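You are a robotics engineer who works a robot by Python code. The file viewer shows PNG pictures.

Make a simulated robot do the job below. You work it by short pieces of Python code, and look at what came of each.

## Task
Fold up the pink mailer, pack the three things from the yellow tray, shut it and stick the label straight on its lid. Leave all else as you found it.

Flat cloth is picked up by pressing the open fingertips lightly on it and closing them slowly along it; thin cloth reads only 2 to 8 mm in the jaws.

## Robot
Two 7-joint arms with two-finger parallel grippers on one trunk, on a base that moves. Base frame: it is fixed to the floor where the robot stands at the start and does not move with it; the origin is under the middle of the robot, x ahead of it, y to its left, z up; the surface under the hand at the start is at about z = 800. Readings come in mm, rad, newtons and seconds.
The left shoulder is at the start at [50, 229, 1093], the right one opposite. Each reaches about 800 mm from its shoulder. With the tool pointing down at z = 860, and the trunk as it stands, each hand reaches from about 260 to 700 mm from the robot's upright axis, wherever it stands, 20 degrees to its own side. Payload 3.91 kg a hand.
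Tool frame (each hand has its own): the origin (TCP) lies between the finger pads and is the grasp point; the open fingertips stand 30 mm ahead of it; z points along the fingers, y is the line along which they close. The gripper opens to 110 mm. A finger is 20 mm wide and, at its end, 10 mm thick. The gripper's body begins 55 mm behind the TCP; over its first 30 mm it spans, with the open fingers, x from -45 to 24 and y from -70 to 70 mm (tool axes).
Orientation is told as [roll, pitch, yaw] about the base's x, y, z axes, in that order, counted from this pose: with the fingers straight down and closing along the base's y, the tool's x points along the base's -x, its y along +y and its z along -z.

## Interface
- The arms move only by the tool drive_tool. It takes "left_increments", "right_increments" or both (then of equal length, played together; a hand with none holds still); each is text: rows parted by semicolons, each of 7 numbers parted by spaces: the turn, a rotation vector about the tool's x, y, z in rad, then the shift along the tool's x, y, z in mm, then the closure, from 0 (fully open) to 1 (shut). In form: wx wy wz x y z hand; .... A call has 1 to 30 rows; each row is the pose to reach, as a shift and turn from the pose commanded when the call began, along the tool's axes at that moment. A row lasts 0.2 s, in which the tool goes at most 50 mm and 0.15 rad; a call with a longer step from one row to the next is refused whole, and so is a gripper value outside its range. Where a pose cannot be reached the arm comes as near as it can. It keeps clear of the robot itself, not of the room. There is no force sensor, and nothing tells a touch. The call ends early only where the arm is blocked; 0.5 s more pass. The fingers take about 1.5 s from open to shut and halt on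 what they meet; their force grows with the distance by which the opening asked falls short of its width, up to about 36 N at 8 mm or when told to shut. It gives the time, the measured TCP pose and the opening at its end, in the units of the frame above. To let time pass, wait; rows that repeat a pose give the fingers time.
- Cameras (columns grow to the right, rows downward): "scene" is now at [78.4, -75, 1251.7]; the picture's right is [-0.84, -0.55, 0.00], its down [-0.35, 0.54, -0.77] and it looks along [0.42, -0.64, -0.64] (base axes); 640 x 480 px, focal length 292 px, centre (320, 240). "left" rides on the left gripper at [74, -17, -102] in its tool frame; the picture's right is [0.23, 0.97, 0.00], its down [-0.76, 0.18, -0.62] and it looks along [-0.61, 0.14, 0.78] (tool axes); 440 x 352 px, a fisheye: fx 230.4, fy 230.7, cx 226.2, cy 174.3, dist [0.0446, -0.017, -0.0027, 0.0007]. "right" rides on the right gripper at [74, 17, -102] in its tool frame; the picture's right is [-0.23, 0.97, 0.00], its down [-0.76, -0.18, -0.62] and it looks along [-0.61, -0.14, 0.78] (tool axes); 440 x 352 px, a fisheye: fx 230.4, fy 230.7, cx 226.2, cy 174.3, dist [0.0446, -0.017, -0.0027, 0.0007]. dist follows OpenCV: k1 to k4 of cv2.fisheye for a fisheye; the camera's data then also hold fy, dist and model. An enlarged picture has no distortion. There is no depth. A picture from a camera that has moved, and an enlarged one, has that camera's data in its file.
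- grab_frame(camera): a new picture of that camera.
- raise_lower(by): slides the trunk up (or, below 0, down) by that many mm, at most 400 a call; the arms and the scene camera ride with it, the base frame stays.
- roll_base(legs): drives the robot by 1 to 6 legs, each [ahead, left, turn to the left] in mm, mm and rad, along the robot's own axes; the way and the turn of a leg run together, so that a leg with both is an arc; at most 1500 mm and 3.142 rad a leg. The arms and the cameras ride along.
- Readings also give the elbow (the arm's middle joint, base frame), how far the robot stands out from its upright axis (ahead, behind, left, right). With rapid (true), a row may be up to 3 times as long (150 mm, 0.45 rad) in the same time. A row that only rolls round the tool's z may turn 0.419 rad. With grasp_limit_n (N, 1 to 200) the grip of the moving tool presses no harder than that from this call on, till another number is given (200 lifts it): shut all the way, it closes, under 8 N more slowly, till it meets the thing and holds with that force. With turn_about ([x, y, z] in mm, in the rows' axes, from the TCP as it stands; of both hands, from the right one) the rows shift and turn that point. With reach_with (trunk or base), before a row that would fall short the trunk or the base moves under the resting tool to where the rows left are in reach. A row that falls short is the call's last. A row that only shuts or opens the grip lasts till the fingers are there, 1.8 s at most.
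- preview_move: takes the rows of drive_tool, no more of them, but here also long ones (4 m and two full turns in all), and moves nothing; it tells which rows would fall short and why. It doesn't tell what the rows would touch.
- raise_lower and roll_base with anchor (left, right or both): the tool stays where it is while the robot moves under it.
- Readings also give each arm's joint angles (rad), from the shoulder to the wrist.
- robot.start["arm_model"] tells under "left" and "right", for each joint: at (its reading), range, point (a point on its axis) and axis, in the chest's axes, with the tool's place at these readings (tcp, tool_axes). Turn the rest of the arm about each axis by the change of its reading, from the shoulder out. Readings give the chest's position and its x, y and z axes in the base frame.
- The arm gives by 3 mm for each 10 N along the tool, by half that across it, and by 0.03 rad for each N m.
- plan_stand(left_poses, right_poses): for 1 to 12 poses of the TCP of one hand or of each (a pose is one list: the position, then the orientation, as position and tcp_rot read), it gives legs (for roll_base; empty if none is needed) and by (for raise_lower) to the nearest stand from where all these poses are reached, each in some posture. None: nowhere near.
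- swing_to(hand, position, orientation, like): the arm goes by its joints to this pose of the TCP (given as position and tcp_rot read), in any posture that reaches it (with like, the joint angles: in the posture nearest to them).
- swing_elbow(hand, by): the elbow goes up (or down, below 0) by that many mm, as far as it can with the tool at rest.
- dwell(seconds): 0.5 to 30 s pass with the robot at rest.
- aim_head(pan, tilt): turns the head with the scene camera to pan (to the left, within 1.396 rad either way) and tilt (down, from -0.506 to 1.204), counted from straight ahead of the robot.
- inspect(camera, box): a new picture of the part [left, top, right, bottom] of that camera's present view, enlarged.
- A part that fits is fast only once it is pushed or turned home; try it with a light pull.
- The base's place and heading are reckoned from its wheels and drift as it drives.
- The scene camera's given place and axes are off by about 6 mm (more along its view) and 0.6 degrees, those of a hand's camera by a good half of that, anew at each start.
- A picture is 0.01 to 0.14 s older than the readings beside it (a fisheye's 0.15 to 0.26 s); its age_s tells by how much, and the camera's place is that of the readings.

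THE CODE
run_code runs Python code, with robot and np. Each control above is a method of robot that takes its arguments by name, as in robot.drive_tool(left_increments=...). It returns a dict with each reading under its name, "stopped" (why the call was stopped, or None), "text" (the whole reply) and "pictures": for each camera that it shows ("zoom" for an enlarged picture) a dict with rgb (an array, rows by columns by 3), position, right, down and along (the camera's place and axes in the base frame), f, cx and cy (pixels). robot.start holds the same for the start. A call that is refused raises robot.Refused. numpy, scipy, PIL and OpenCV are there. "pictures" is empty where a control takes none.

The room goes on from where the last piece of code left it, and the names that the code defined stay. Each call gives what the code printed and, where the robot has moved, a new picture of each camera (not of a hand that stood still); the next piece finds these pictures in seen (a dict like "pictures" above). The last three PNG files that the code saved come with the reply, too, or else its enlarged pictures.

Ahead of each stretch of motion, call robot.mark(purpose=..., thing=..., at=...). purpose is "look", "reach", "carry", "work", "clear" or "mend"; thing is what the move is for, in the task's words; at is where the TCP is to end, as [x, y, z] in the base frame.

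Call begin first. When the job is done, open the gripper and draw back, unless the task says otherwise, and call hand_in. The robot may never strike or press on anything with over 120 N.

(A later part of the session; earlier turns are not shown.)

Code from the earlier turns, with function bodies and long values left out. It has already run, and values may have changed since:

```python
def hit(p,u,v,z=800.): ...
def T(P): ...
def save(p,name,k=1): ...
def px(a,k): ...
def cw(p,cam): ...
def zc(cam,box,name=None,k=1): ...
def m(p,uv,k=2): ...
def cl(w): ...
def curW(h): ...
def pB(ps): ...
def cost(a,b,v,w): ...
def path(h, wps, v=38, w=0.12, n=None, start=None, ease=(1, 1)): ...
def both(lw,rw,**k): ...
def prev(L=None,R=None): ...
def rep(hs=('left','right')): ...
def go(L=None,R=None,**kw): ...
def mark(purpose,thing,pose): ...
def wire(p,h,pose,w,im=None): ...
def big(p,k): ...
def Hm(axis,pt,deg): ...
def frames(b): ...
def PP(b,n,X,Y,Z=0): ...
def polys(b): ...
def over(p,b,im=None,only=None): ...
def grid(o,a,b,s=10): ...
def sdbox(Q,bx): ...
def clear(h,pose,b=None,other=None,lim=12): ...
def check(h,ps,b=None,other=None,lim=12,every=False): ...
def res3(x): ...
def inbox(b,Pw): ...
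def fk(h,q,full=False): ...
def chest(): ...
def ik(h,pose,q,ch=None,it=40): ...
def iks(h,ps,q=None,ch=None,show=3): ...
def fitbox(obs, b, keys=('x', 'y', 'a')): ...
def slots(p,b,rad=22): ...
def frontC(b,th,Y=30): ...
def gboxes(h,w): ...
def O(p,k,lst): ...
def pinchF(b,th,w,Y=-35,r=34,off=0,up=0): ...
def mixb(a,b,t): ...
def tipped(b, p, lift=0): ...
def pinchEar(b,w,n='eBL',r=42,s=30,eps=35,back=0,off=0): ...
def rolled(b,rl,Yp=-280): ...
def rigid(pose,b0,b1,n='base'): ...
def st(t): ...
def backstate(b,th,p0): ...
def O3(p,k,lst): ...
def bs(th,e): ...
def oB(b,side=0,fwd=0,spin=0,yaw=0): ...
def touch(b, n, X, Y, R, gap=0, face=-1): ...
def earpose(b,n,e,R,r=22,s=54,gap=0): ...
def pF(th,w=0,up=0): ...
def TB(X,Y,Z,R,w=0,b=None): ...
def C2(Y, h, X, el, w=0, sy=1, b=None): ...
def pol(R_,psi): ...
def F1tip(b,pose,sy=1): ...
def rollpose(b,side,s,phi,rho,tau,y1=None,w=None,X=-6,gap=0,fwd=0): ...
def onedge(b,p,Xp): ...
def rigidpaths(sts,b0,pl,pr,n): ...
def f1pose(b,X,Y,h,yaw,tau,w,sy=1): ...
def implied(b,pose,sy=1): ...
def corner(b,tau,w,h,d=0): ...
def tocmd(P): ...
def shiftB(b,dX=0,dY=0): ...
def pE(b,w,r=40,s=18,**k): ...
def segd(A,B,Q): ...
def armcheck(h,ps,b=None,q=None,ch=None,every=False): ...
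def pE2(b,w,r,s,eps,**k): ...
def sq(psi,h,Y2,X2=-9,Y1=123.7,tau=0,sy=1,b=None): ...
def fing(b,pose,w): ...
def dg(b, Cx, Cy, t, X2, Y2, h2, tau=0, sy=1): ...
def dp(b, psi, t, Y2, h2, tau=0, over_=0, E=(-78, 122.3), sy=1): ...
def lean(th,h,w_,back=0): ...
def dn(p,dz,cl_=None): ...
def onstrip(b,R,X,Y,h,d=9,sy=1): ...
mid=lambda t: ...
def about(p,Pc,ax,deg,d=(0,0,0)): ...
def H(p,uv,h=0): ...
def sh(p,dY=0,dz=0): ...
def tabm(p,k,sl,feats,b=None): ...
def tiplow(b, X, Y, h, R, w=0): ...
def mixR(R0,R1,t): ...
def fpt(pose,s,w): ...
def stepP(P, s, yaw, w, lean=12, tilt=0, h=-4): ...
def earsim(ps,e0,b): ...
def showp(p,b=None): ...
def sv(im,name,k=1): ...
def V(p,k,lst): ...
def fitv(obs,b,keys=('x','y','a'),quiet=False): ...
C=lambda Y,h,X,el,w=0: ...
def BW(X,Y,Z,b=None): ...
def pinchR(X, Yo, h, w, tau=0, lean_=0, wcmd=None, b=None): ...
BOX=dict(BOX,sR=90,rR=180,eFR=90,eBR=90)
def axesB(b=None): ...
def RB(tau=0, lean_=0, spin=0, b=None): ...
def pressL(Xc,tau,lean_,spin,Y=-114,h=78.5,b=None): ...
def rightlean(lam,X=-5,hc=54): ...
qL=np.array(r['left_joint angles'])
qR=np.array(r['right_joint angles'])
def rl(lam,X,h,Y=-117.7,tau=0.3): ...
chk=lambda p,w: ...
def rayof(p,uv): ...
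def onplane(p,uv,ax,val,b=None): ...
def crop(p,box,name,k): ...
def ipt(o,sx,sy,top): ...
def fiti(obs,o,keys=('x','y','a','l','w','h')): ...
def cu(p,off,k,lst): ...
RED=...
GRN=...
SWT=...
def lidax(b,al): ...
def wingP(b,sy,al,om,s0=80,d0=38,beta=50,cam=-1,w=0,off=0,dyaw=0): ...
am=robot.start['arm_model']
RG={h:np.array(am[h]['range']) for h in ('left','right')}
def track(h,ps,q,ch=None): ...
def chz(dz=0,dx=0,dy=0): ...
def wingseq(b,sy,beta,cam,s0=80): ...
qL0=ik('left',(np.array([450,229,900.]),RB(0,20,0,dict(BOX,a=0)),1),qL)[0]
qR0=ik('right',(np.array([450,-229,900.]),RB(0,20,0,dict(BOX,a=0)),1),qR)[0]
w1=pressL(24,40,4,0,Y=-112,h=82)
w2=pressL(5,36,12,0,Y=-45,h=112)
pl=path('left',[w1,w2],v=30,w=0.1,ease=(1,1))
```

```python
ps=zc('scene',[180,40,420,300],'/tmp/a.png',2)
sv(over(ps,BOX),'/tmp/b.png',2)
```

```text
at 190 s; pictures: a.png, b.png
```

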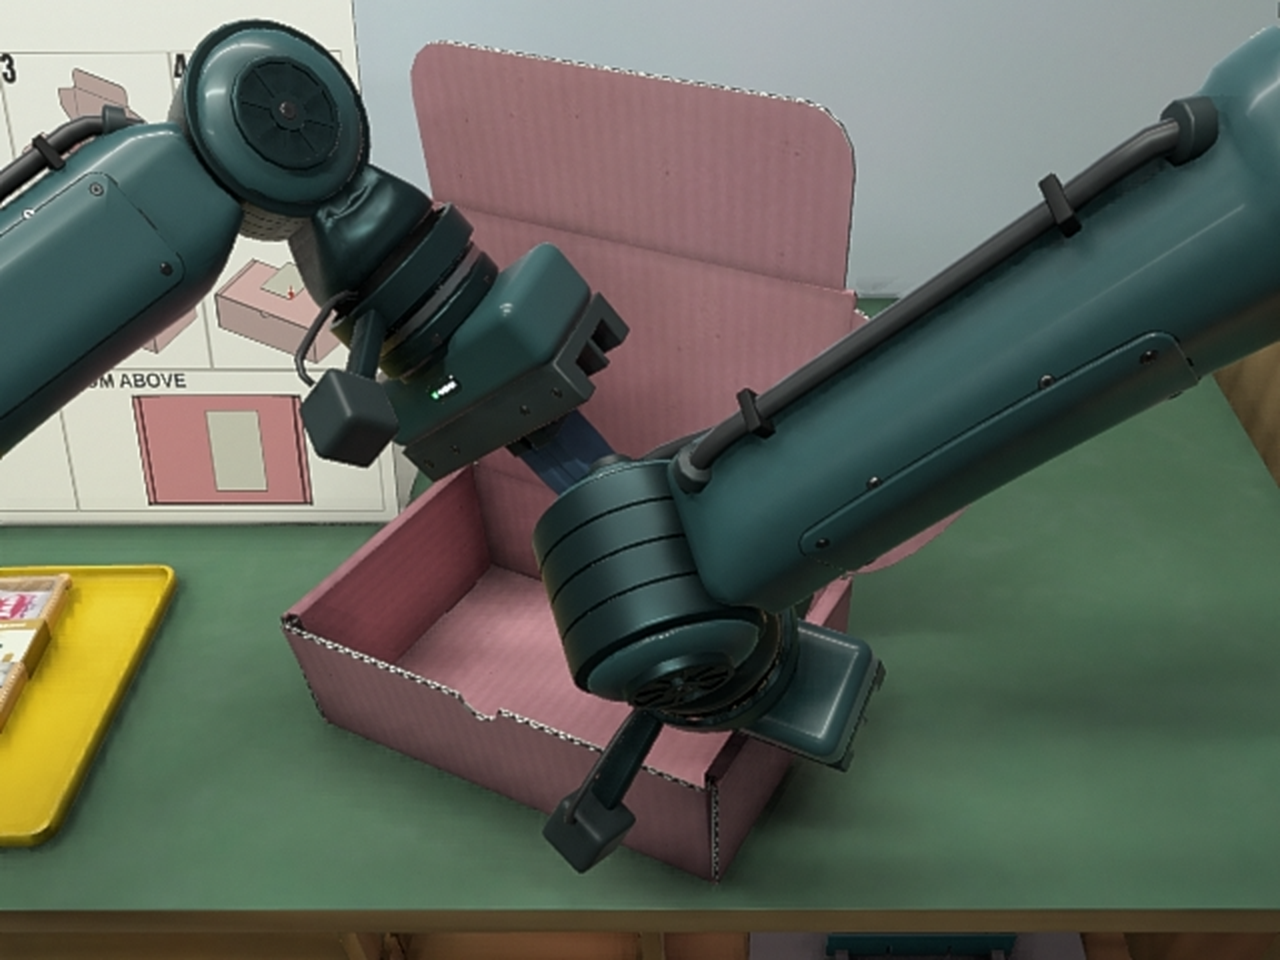

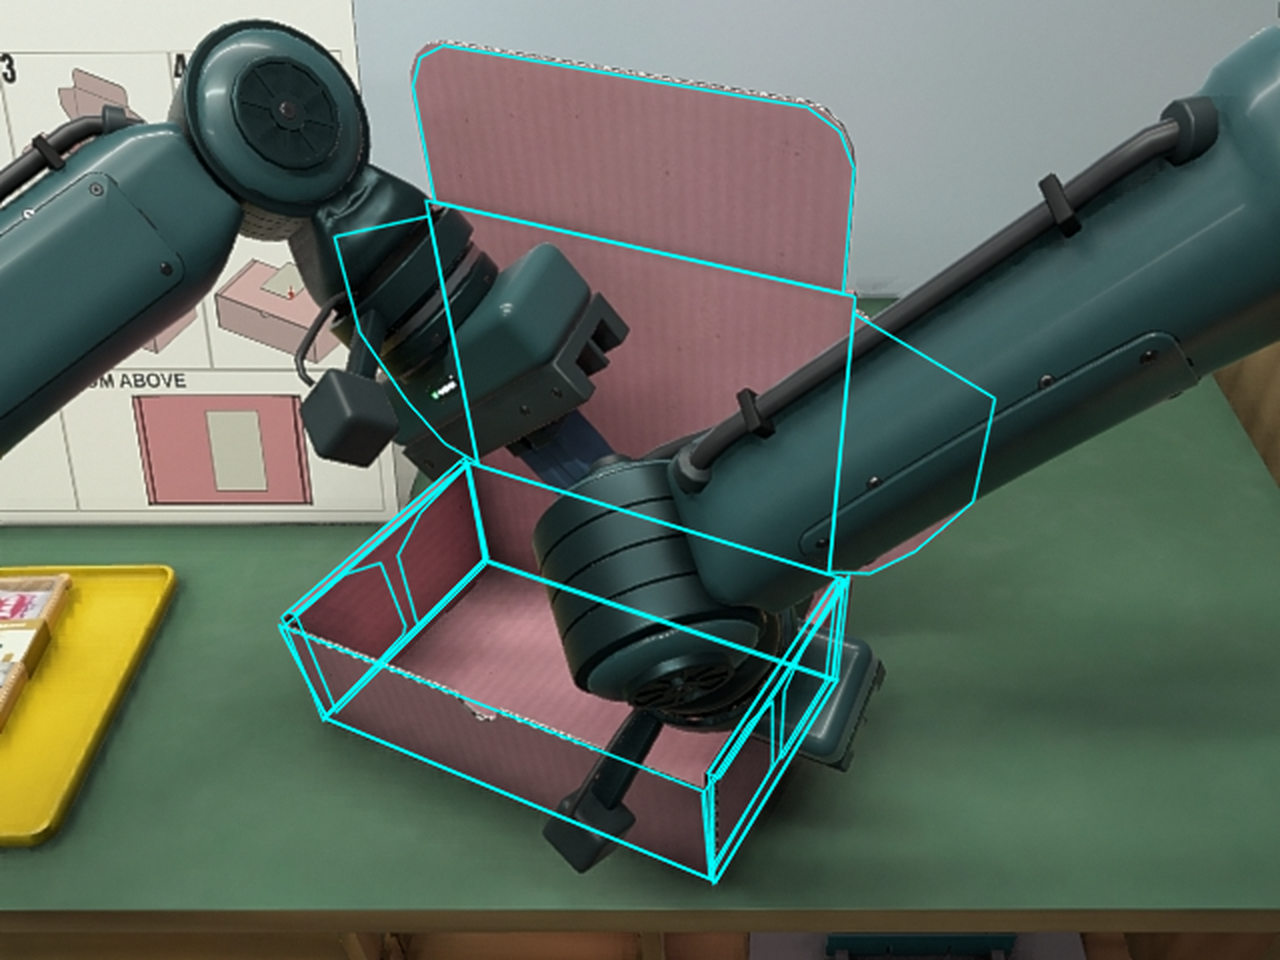

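```python
b0=dict(BOX,x=BOX['x']+0.5,y=BOX['y']-1.5); b1=dict(BOX,x=525,y=40,a=0)
cR=curW('right'); cR=(cR[0]+np.array([0,0,1.5]),cR[1],1.0)
def mixb2(b0,b1,t): return {k:(b0[k]+(b1[k]-b0[k])*t) for k in b0}
ts=[0.06,0.2,0.4,0.62,0.82,0.95,1]
prA=[rigid(cR,b0,mixb2(b0,b1,t)) for t in ts]
prA=[(p[0],p[1],1.0) for p in prA]
e0=prA[-1]
op=(e0[0],e0[1],cl(30))
ex=(e0[0]-45*e0[1][:,2]+np.array([0,0,28]),e0[1],cl(36))
Ww=wingP(b1,-1,90,30,s0=75,d0=105,beta=50,w=40)
prB=path('right',[ex,Ww],start=op,v=36,w=0.14)
print(len(prB)); 
check('right',prB,b1,other=curW('left'),lim=14); armcheck('right',prA+prB,b1)
for t,p_ in zip(ts,prA):
    c=clear('left',curW('left'),mixb2(b0,b1,t),chk(p_,9.3),25); print(t,sorted(c.items(),key=lambda kv:kv[1])[:3])
print(prev(None,prA+[op]+prB))
print(np.round(inbox(b1,Ww[0]+30*Ww[1][:,2])))
```

```text
12
right 12 rows; nearest: {'tip-/sR': (11.7, 0), 'fin-/sR': (11.8, 0), 'tip+/tR': (13.7, 0), 'fin+/tR': (13.7, 0), 'tip-/tR': (11.8, 0), 'fin-/tR': (11.8, 0), 'tip+/rR': (13.7, 0), 'fin+/rR': (13.7, 0)}
right arm nearest {'shelf': (24, 18)}
0.06 [('tip-/hand', 26.8), ('tip+/hand', 29.7), ('fin-/hand', 32.6)]
0.2 [('tip-/hand', 24.8), ('tip+/hand', 29.7), ('fin-/hand', 33.7)]
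0.4 [('tip-/hand', 25.4), ('tip+/hand', 32.4), ('fin-/hand', 37.1)]
0.62 [('tip-/hand', 30.1), ('tip+/hand', 38.2)]
0.82 [('wrist/flap', 19.8), ('block/lid', 21.2), ('block/flap', 23.3)]
0.95 [('wrist/flap', 12.6), ('block/lid', 15.7), ('block/flap', 18.3)]
1 [('wrist/flap', 9.8), ('block/lid', 13.5), ('block/flap', 16.5)]
preview 20 rows: every row is in reach
True
[  24. -201.  149.]
at 190 s; pictures: scene
```

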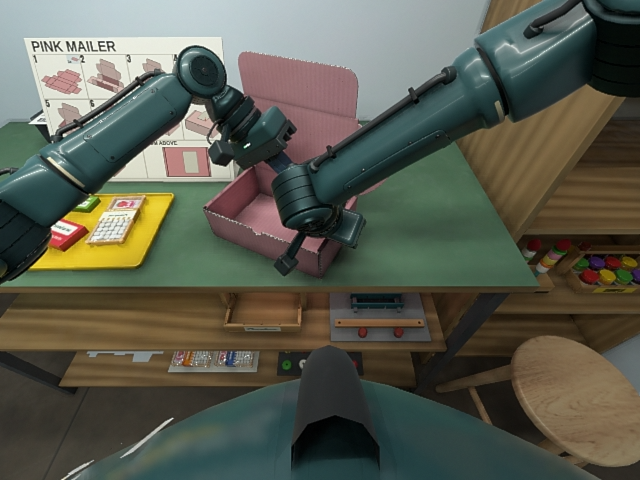

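```python
Lh=(BW(-15,100,128,b1)-30*RB(-12,10,0,b1)[:,2],RB(-12,10,0,b1),1.0)
pl=path('left',[Lh],n=7,ease=(1,1))
for t,p_,l_ in zip(ts,prA,pl):
    c=clear('left',l_,mixb2(b0,b1,t),chk(p_,9.3),25); print(t,sorted(c.items(),key=lambda kv:kv[1])[:2])
pr=prA+[op]; pl=pl+[pl[-1]]
print(prev(pl,pr))
mark('carry','pink mailer: turn it square for packing and shutting',pr[-1])
r=go(pl,pr,grasp_limit_n=18)
BOX=dict(b1)
ps=zc('scene',[180,40,420,300]); sv(over(ps,BOX),'/tmp/b.png',2)
```

```text
0.06 [('tip-/hand', 24.6), ('tip+/hand', 29.3)]
0.2 [('tip-/hand', 32.9)]
0.4 []
0.62 []
0.82 []
0.95 []
1 []
preview 8 rows: every row is in reach
True
left tcp [504.6 144.  960.2] tip [509.8 138.  931.3] err [-0.2 -2.1  0.3] rot err [0.002 0.002 0.002] w 0.1 q [1.389, 0.698, -1.185, 1.723, 1.438, -1.588, 0.998] elbow [ 294.  415. 1061.]
right tcp [513.6 -78.  863.2] tip [530.8 -77.8 838.7] err [-0.2 -0.3  0.4] rot err [ 0.001 -0.003  0.001] w 30.2 q [1.88, 0.361, -2.203, 1.873, 0.993, -1.002, 1.785] elbow [ 333. -326. 1180.]
clock 191.6 chest [  -0.6   -2.4 1098.2]
at 192 s; pictures: scene, right, left, b.png
```

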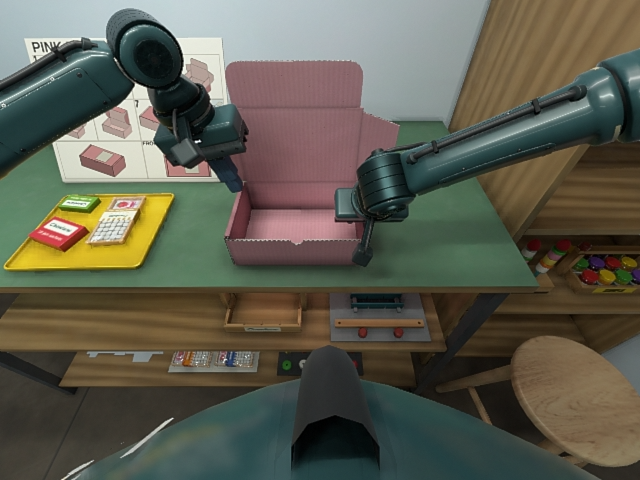

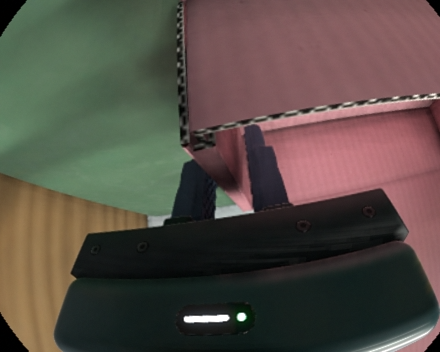

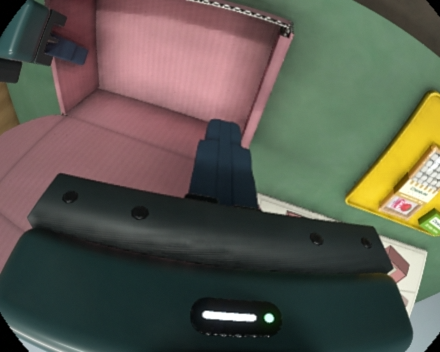

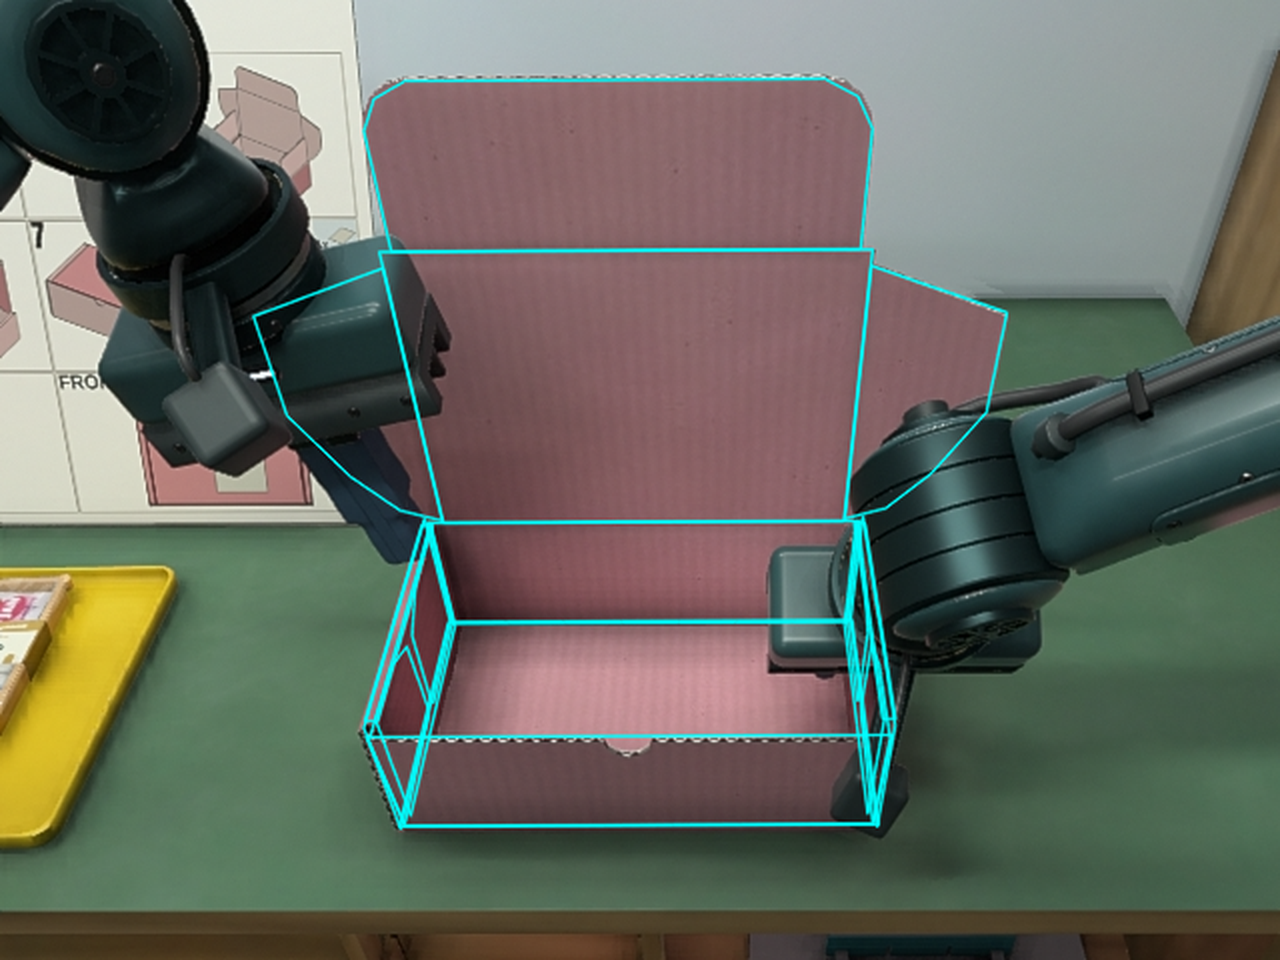

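```python
pa=zc('right',[172,118,228,168],'/tmp/a.png',2)
pb=zc('scene',[216,228,240,246],'/tmp/b.png',2)
pc=zc('left',[260,10,320,70],'/tmp/c.png',2)
```

```text
at 192 s; pictures: a.png, b.png, c.png
```

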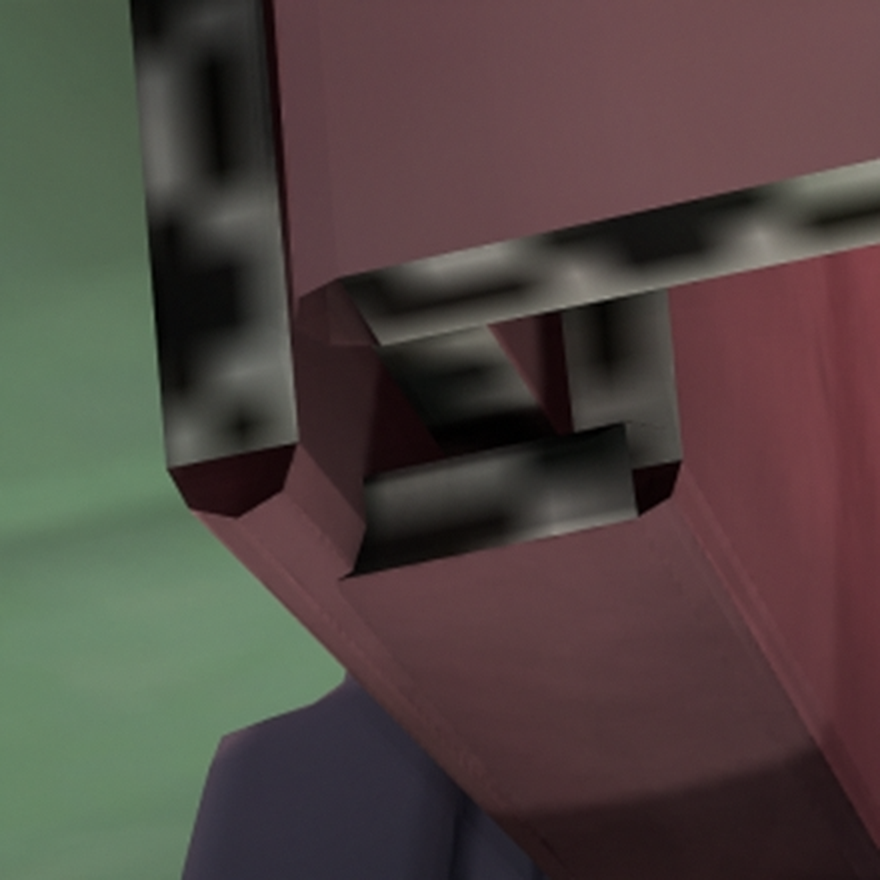

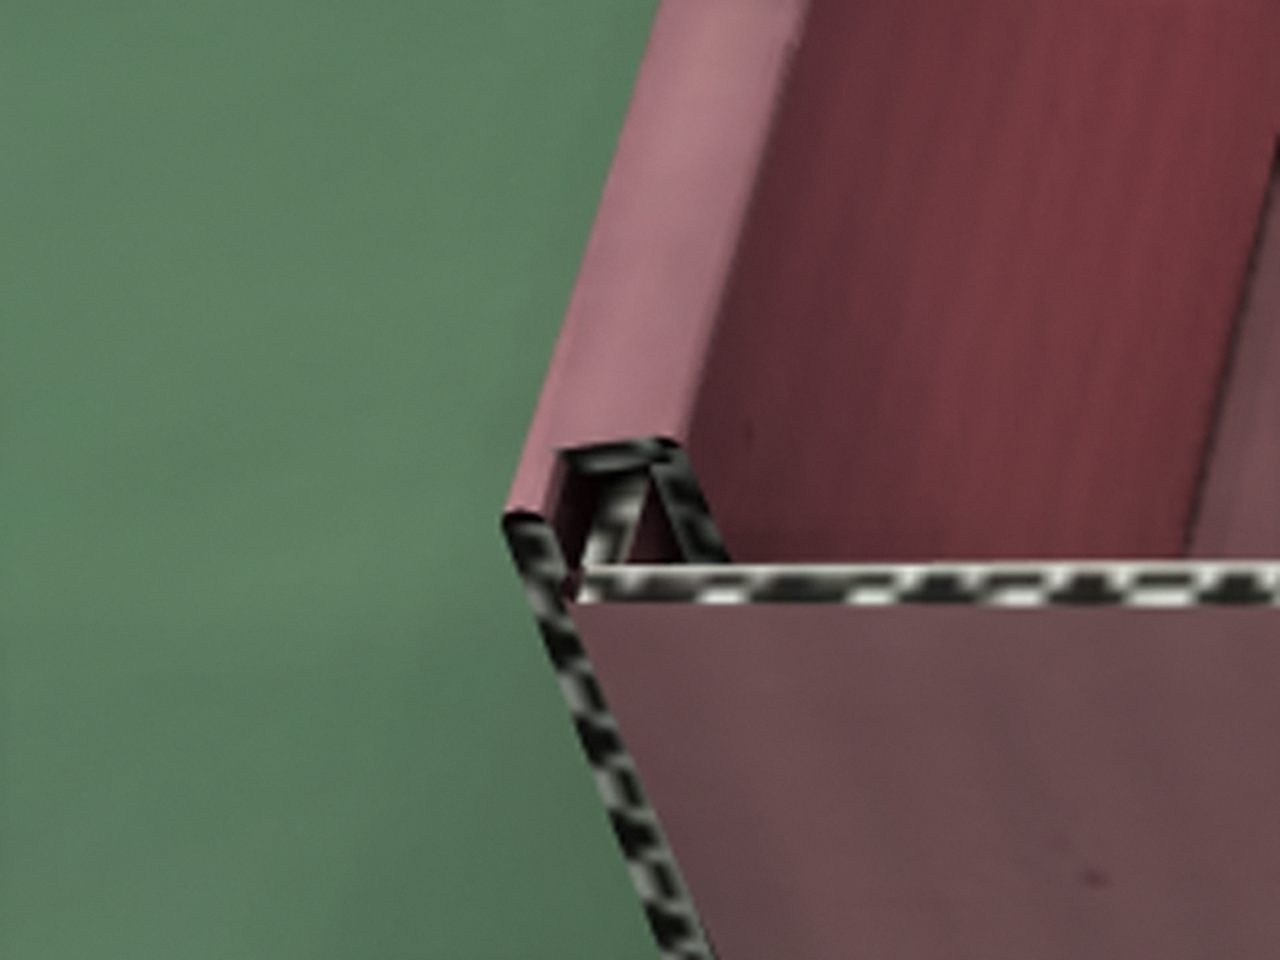

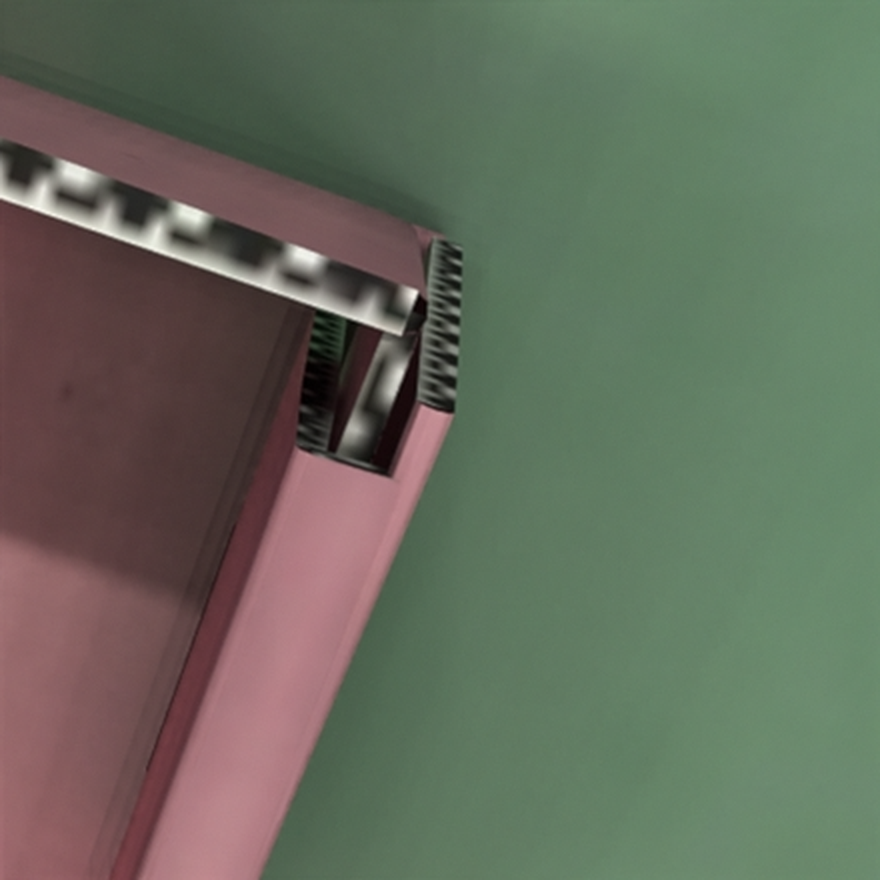

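```python
for uv in [(298,448),(392,477),(455,412),(150,860)]: print(np.round(onplane(pc,px(uv,2),2,75.5),1))
for uv in [(682,441),(556,450),(503,517),(808,5)]: print('scene',np.round(onplane(pb,px(uv,2),2,75.5),1))
pd=zc('left',[225,100,275,160],'/tmp/a.png',2)
def pressW(Xc,tau,lean_,Y,h,b=None):
    R=RB(tau,lean_,0,b); o=R[:,0]*8 if lean_>3 else 0*R[:,0]
    return (BW(Xc,Y,h,b)-o-30*R[:,2],R,1.0)
H1=pressW(-8,10,14,113.5,85); 
qL=np.array(r['left_joint angles']); print(np.round(ik('left',H1,qL)[0],2), clear('left',pressW(-8,10,14,113.5,75),BOX,None,15))
fing(BOX,H1,0)
```

```text
[-75.3 114.1  75.5]
[-75.5 120.6  75.5]
[-79.9 122.8  75.5]
[-48.3 114.4  75.5]
scene [-75.7 113.8  75.5]
scene [-76.3 120.3  75.5]
scene [-81.1 122.1  75.5]
scene [-43.2 113.5  75.5]
[ 1.5   0.56 -1.47  1.68  1.22 -1.68  1.06] {'tip+/eFL': 12.5, 'tip-/eFL': 12.7, 'tip+/sL': 0.8, 'tip-/sL': 8.0, 'tip+/tL': 0.3, 'tip-/tL': 2.1, 'tip+/rL': 0.3, 'tip-/rL': 2.1}
F1 [array([ -9.9, 113.6,  84.5]), array([  9.5, 112.7,  89.3]), array([-17.2, 108.5, 113.2]), array([  2.2, 107.7, 118. ])]
F2 [array([ -9.9, 113.6,  84.5]), array([  9.5, 112.7,  89.3]), array([-17.2, 108.5, 113.2]), array([  2.2, 107.7, 118. ])]
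at 192 s; pictures: a.png
```

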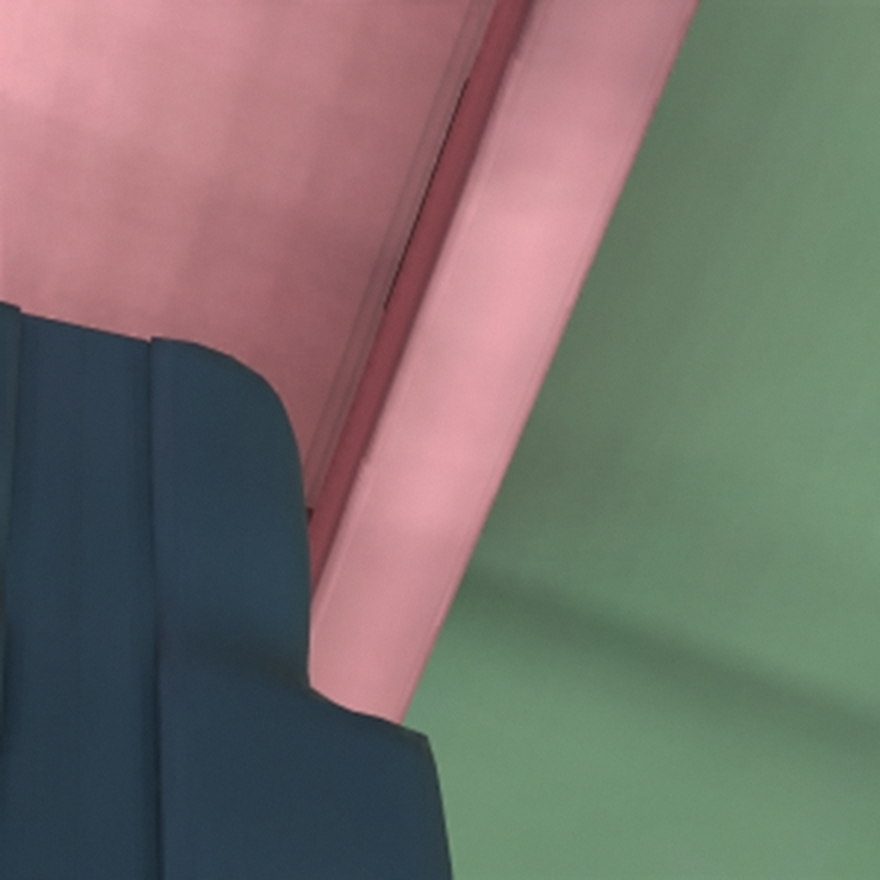

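```python
BOX=dict(BOX,x=523,y=40.3)
H1=pressW(-6,12,14,113.8,90); P1=pressW(-6,12,14,114,76); P2=pressW(-6,12,14,114.5,61)
pl=path('left',[H1],v=20,w=0.1,ease=(1,0))+path('left',[P1,P2],start=H1,n=6,ease=(0,1))
pr=list(prB)
n=max(len(pl),len(pr)); print(len(pl),len(pr))
pl=pl+[pl[-1]]*(n-len(pl)); pr=pr+[pr[-1]]*(n-len(pr))
for x in pl: print(np.round(inbox(BOX,x[0]+30*x[1][:,2]),1),end=' ')
print(prev(pl,pr))
mark('work','pink mailer: left side wall tabs',pl[-1])
r=go(pl,pr,grasp_limit_n=200)
pb2=zc('scene',[216,228,240,246],'/tmp/b.png',2)
pd=zc('left',[195,85,265,155],'/tmp/a.png',2)
```

```text
11 12
[-11.4 101.2 123.7] [ -8.1 104.3 115.4] [ -4.8 107.3 107.3] [ -1.5 110.4  99.5] [  1.8 113.4  91.9] [  1.8 113.4  86.6] [  1.8 113.5  81.3] [  1.8 113.6  76.1] [  1.8 113.8  70.8] [  1.8 114.   65.5] [  1.8 114.1  62.9] [  1.8 114.1  62.9] preview 12 rows: every row is in reach
True
left tcp [518.1 146.  908.8] tip [525.8 152.2 880.5] err [ 0.6 -2.3 14.4] rot err [ 0.004 -0.015  0.004] w 0.1 q [1.422, 0.532, -1.414, 1.669, 1.124, -1.735, 1.054] elbow [ 321.  369. 1058.]
right tcp [ 536.1 -182.8  971.7] tip [ 547.7 -162.9  952.5] err [-1.  -1.6  0.4] rot err [ 0.003 -0.002 -0.004] w 39.8 q [1.798, 1.021, -1.888, 1.747, 2.121, -0.632, -0.599] elbow [ 223. -485. 1135.]
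clock 195.2 chest [  -1.9   -2.1 1098.3]
at 195 s; pictures: scene, right, left, b.png, a.png
```

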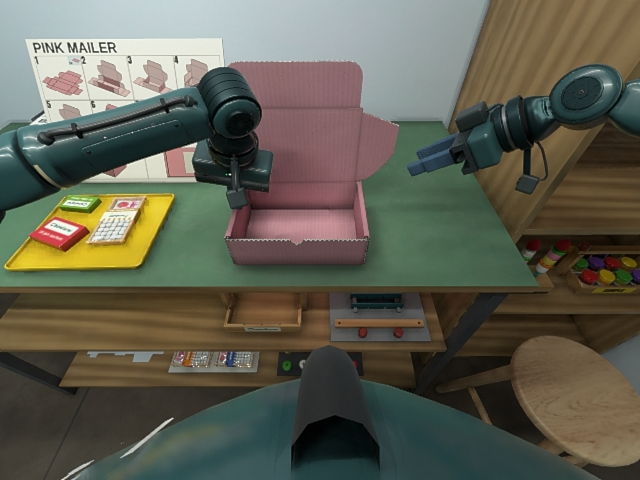

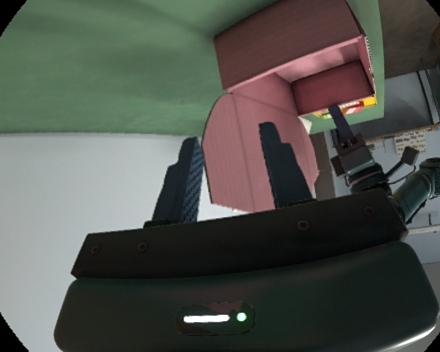

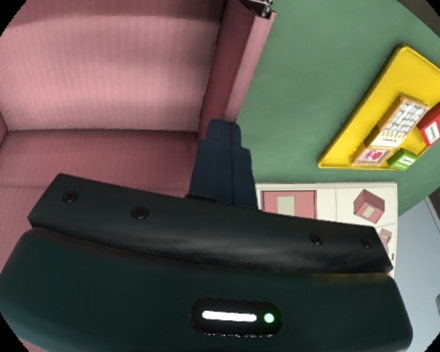

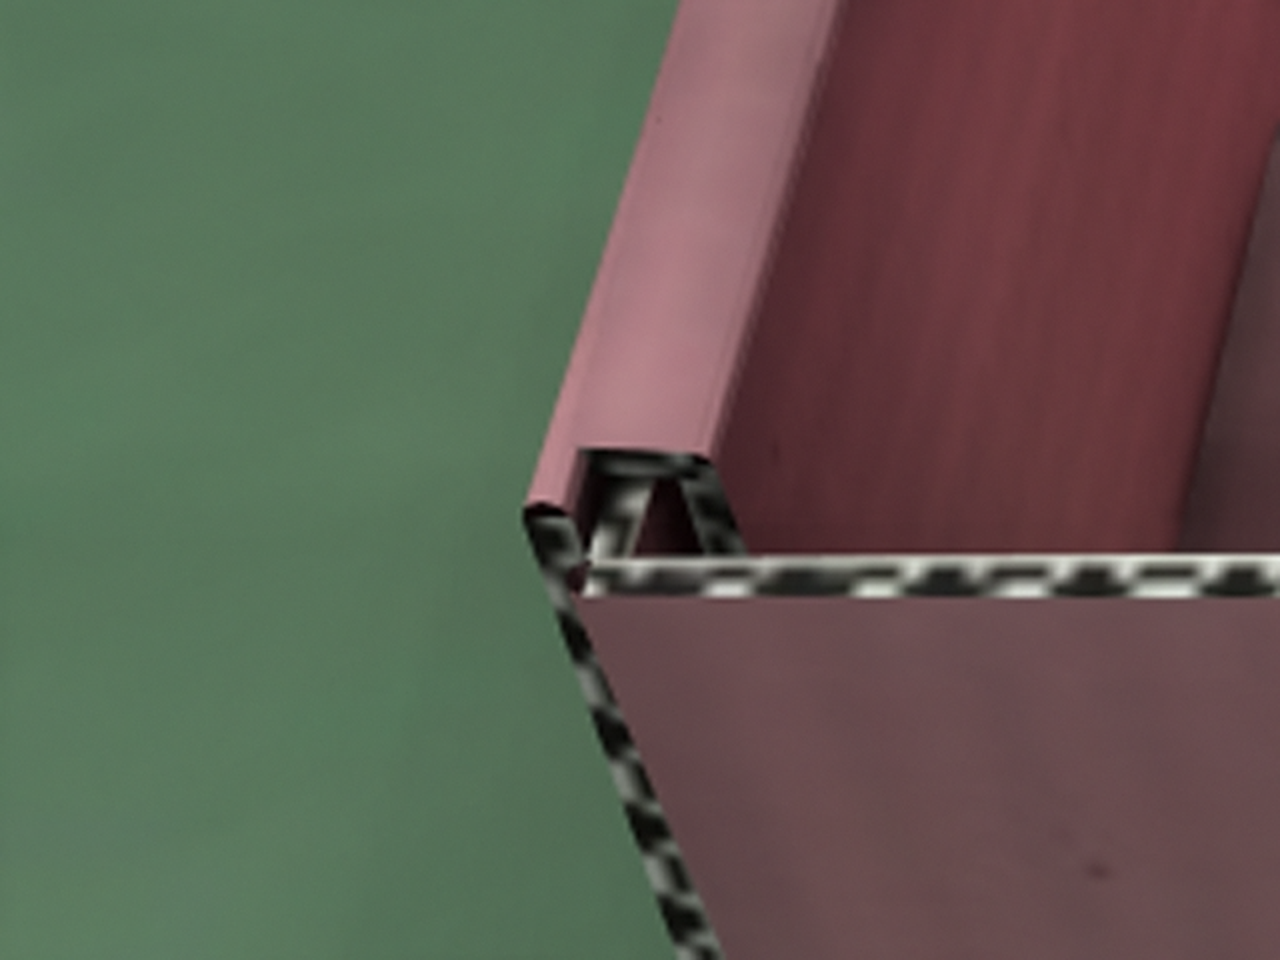

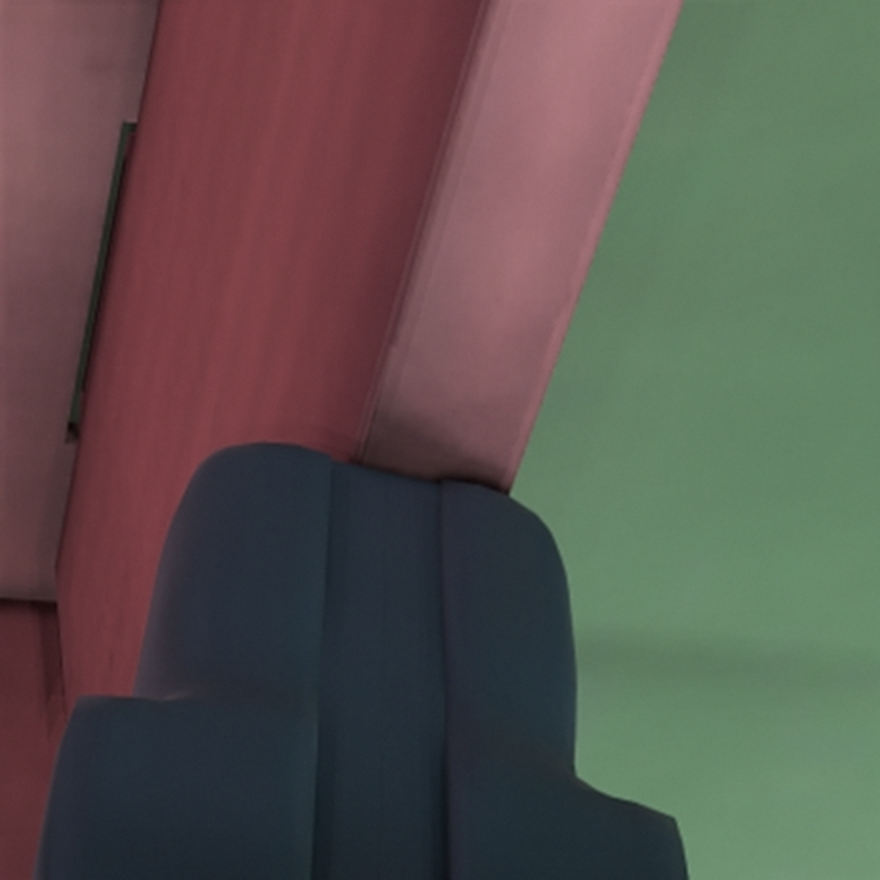

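```python
t1=zc('scene',[22,185,152,255],'/tmp/a.png',2)
t2=zc('left',[345,85,439,180],'/tmp/b.png',2)
```

```text
at 195 s; pictures: a.png, b.png
```

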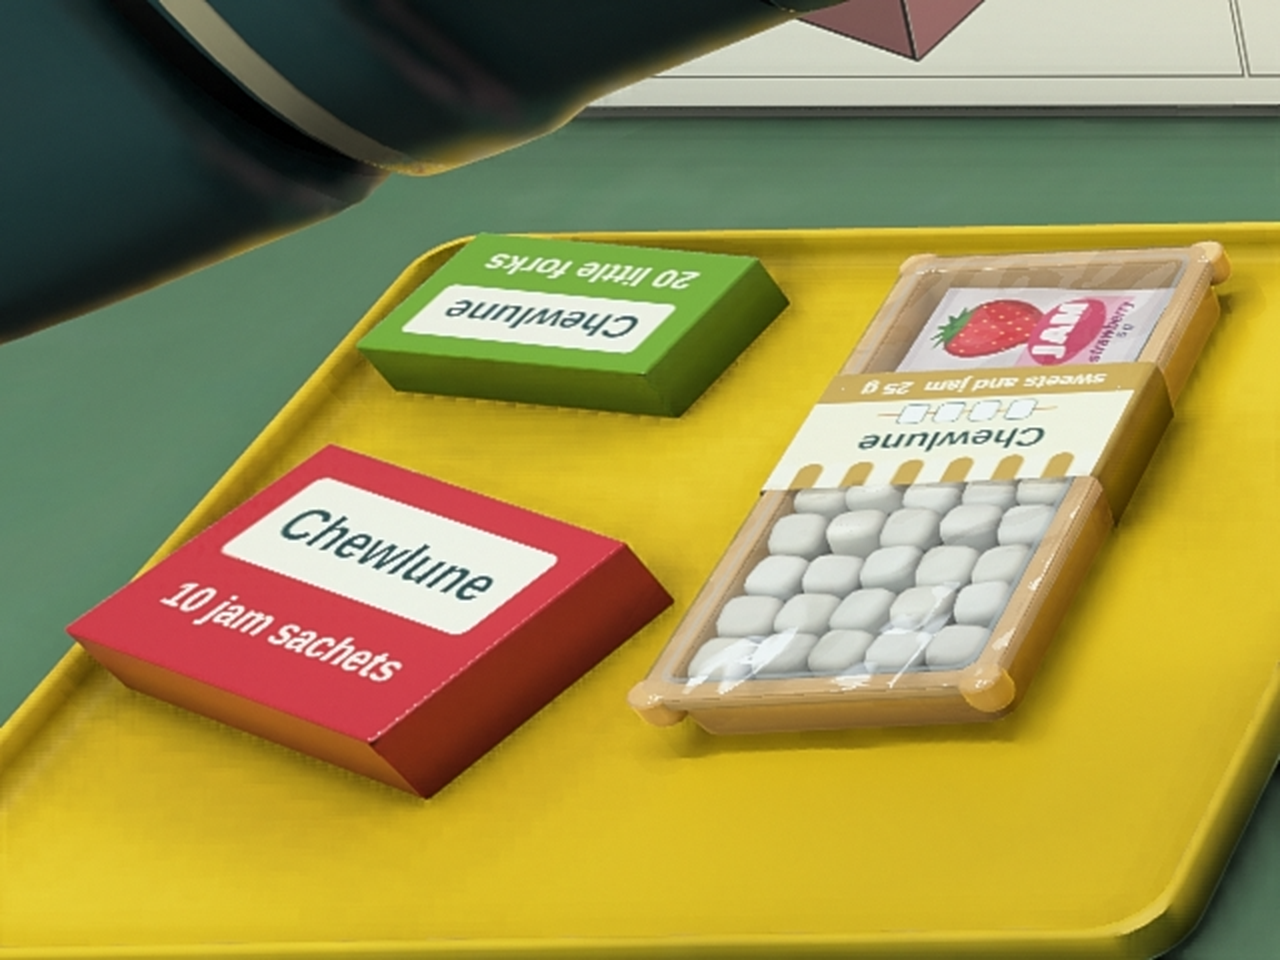

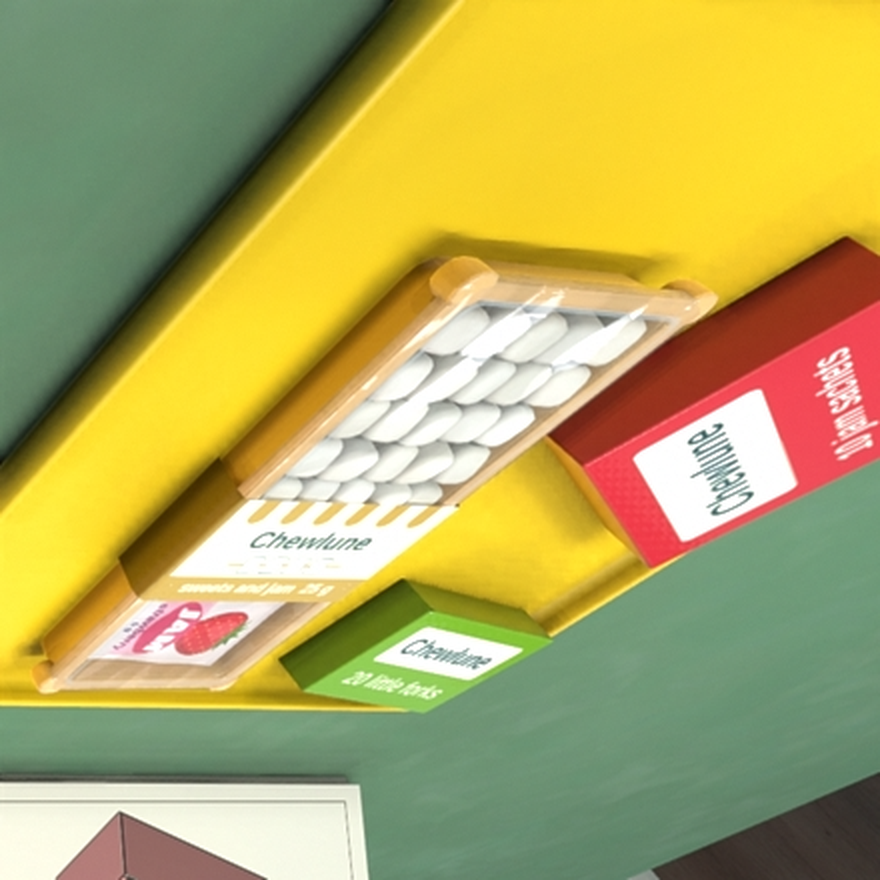

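```python
def ou(p,k,lst): return [(p,px(uv,k),s) for uv,s in lst]
K_=('x','y','a','l','w','h','z')
oR=ou(t1,2,[((331,445),(1,1,1)),((626,542),(1,-1,1)),((371,742),(-1,-1,1)),((66,630),(-1,1,1)),((428,799),(-1,-1,0)),((673,600),(1,-1,0)),((126,693),(-1,1,0))])+ou(t2,2,[((846,238),(-1,-1,0)),((548,437),(1,-1,0)),((583,465),(1,-1,1)),((650,567),(1,1,1))])
RED=fiti(oR,RED,K_)
oG=ou(t1,2,[((357,345),(-1,1,1)),((644,374),(-1,-1,1)),((757,257),(1,-1,1)),((481,233),(1,1,1)),((680,417),(-1,-1,0)),((790,301),(1,-1,0)),((394,388),(-1,1,0))])+ou(t2,2,[((404,579),(-1,-1,0)),((280,659),(1,-1,0)),((304,692),(1,-1,1)),((422,712),(1,1,1)),((552,638),(-1,1,1)),((432,611),(-1,-1,1))])
GRN=fiti(oG,GRN,K_)
# the paper band of the sweets tray
oS=ou(t1,2,[((760,491),(-1,1,1)),((1095,475),(-1,-1,1)),((1160,361),(1,-1,1)),((835,376),(1,1,1)),((1116,527),(-1,-1,0)),((1175,412),(1,-1,0))])+ou(t2,2,[((243,497),(-1,-1,1)),((460,505),(-1,1,1)),((136,598),(1,-1,1)),((330,602),(1,1,1)),((220,459),(-1,-1,0)),((118,560),(1,-1,0))])
BND=fiti(oS,dict(SWT,l=40),K_)
oS2=ou(t1,2,[((648,692),(-1,1,1)),((981,678),(-1,-1,1)),((1205,248),(1,-1,1)),((916,261),(1,1,1))])+ou(t2,2,[((468,287),(-1,-1,1)),((697,300),(-1,1,1)),((48,686),(1,-1,1))])
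SWT=fiti(oS2,dict(SWT,z=BND['z'],h=BND['h']),('x','y','a','l','w','h'))
print([np.round(hit(t1,*px(uv,2),BND['z']+BND['h']),1) for uv in [(640,703),(985,690),(1207,241),(918,255)]])
```

```text
{'x': 517.4, 'y': 523.1, 'a': -20.4, 'l': 57.5, 'w': 82.5, 'h': 15.6, 'z': 806.5} rms 1.87
{'x': 610.4, 'y': 534.2, 'a': -7.9, 'l': 39.5, 'w': 68.9, 'h': 13.0, 'z': 805.1} rms 0.73
{'x': 567.3, 'y': 424.1, 'a': 2.5, 'l': 36.6, 'w': 68.5, 'h': 12.8, 'z': 806.1} rms 1.07
{'x': 558.4, 'y': 423.0, 'a': 3.9, 'l': 132.6, 'w': 64.3, 'h': 12.6, 'z': 806.1} rms 0.53
[array([487.8, 450.7, 818.9]), array([490.8, 384.4, 818.9]), array([628.1, 395.5, 818.9]), array([623.7, 459.5, 818.9])]
at 195 s; pictures: none, as the robot has not moved
```

```python
def Rw(yaw,lean_=0,tau=0): return RB(tau,lean_,0,dict(BOX,a=yaw))
def tipP(x,y,z,R,w): return (np.array([x,y,z],float)-30*R[:,2],R,cl(w))
Rs=Rw(3.2)
G1=tipP(558.4,423.3,807.5,Rs,92)
cur=curW('left')
up=(cur[0]+np.array([-2,6,34.]),cur[1],1.0)
m1=tipP(530,300,900,Rw(1,6,4),60)
a1=tipP(557,420,850,Rs,92)
pl=path('left',[up,m1,a1,G1+(16,)],v=42,w=0.12)
print(len(pl)); 
for x in pl: print(np.round(x[0]+30*x[1][:,2]),round(110*(1-x[2])),end='; ')
check('left',pl,BOX,lim=14); armcheck('left',pl,BOX); print(prev(pl,None))
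```

```text
13
[523. 157. 889.] 0; [522. 168. 900.] 8; [523. 195. 900.] 21; [525. 231. 900.] 35; [528. 270. 900.] 49; [531. 305. 900.] 61; [538. 346. 891.] 70; [548. 387. 875.] 79; [556. 415. 857.] 88; [557. 421. 843.] 92; [558. 422. 829.] 92; [558. 423. 815.] 92; [558. 423. 808.] 92; left 13 rows; nearest: {'tip+/sL': (9.5, 0), 'tip-/sL': (9.8, 0), 'tip+/tL': (8.8, 0), 'tip-/tL': (8.3, 0), 'tip+/rL': (8.9, 0), 'tip-/rL': (8.3, 0), 'tip+/tray': (-4.8, 11), 'tip-/tray': (-1.0, 10), 'tip+/table': (6.2, 12), 'tip-/table': (6.2, 12), 'fin+/tray': (1.5, 12), 'fin-/tray': (1.5, 12)}
left arm nearest {}
preview 13 rows: every row is in reach
True
at 195 s; pictures: scene
```

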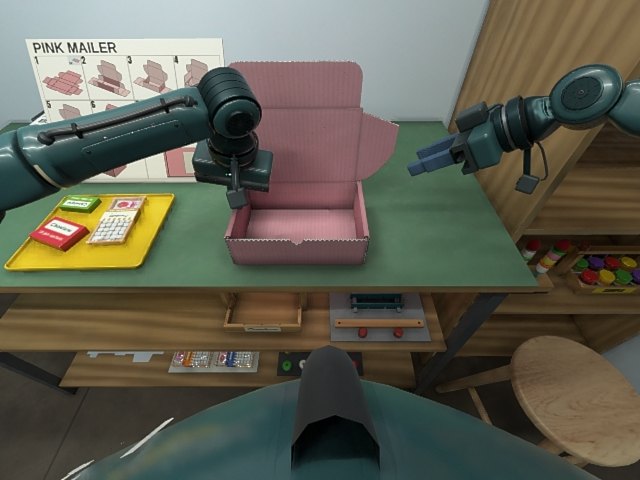

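```python
mark('reach','sweets tray from the yellow tray',pl[-1])
r=go(pl,None)
pb3=zc('scene',[216,228,240,246],'/tmp/b.png',2)
pr3=zc('scene',[352,228,376,246],'/tmp/c.png',2)
pL=cw(robot.grab_frame(camera='left')['pictures']['left'],'left'); save(pL,'/tmp/a.png',3)
```

```text
left tcp [561.3 424.5 838.2] tip [561.3 424.5 808.2] err [2.9 1.2 0.7] rot err [-0.001  0.001  0.005] w 91.6 q [1.295, 0.848, -1.295, 1.011, 1.384, -1.532, 0.197] elbow [ 261.  450. 1042.]
clock 198.4 chest [  -2.1   -1.7 1098.5]
at 198 s; pictures: scene, left, b.png, c.png, a.png
```

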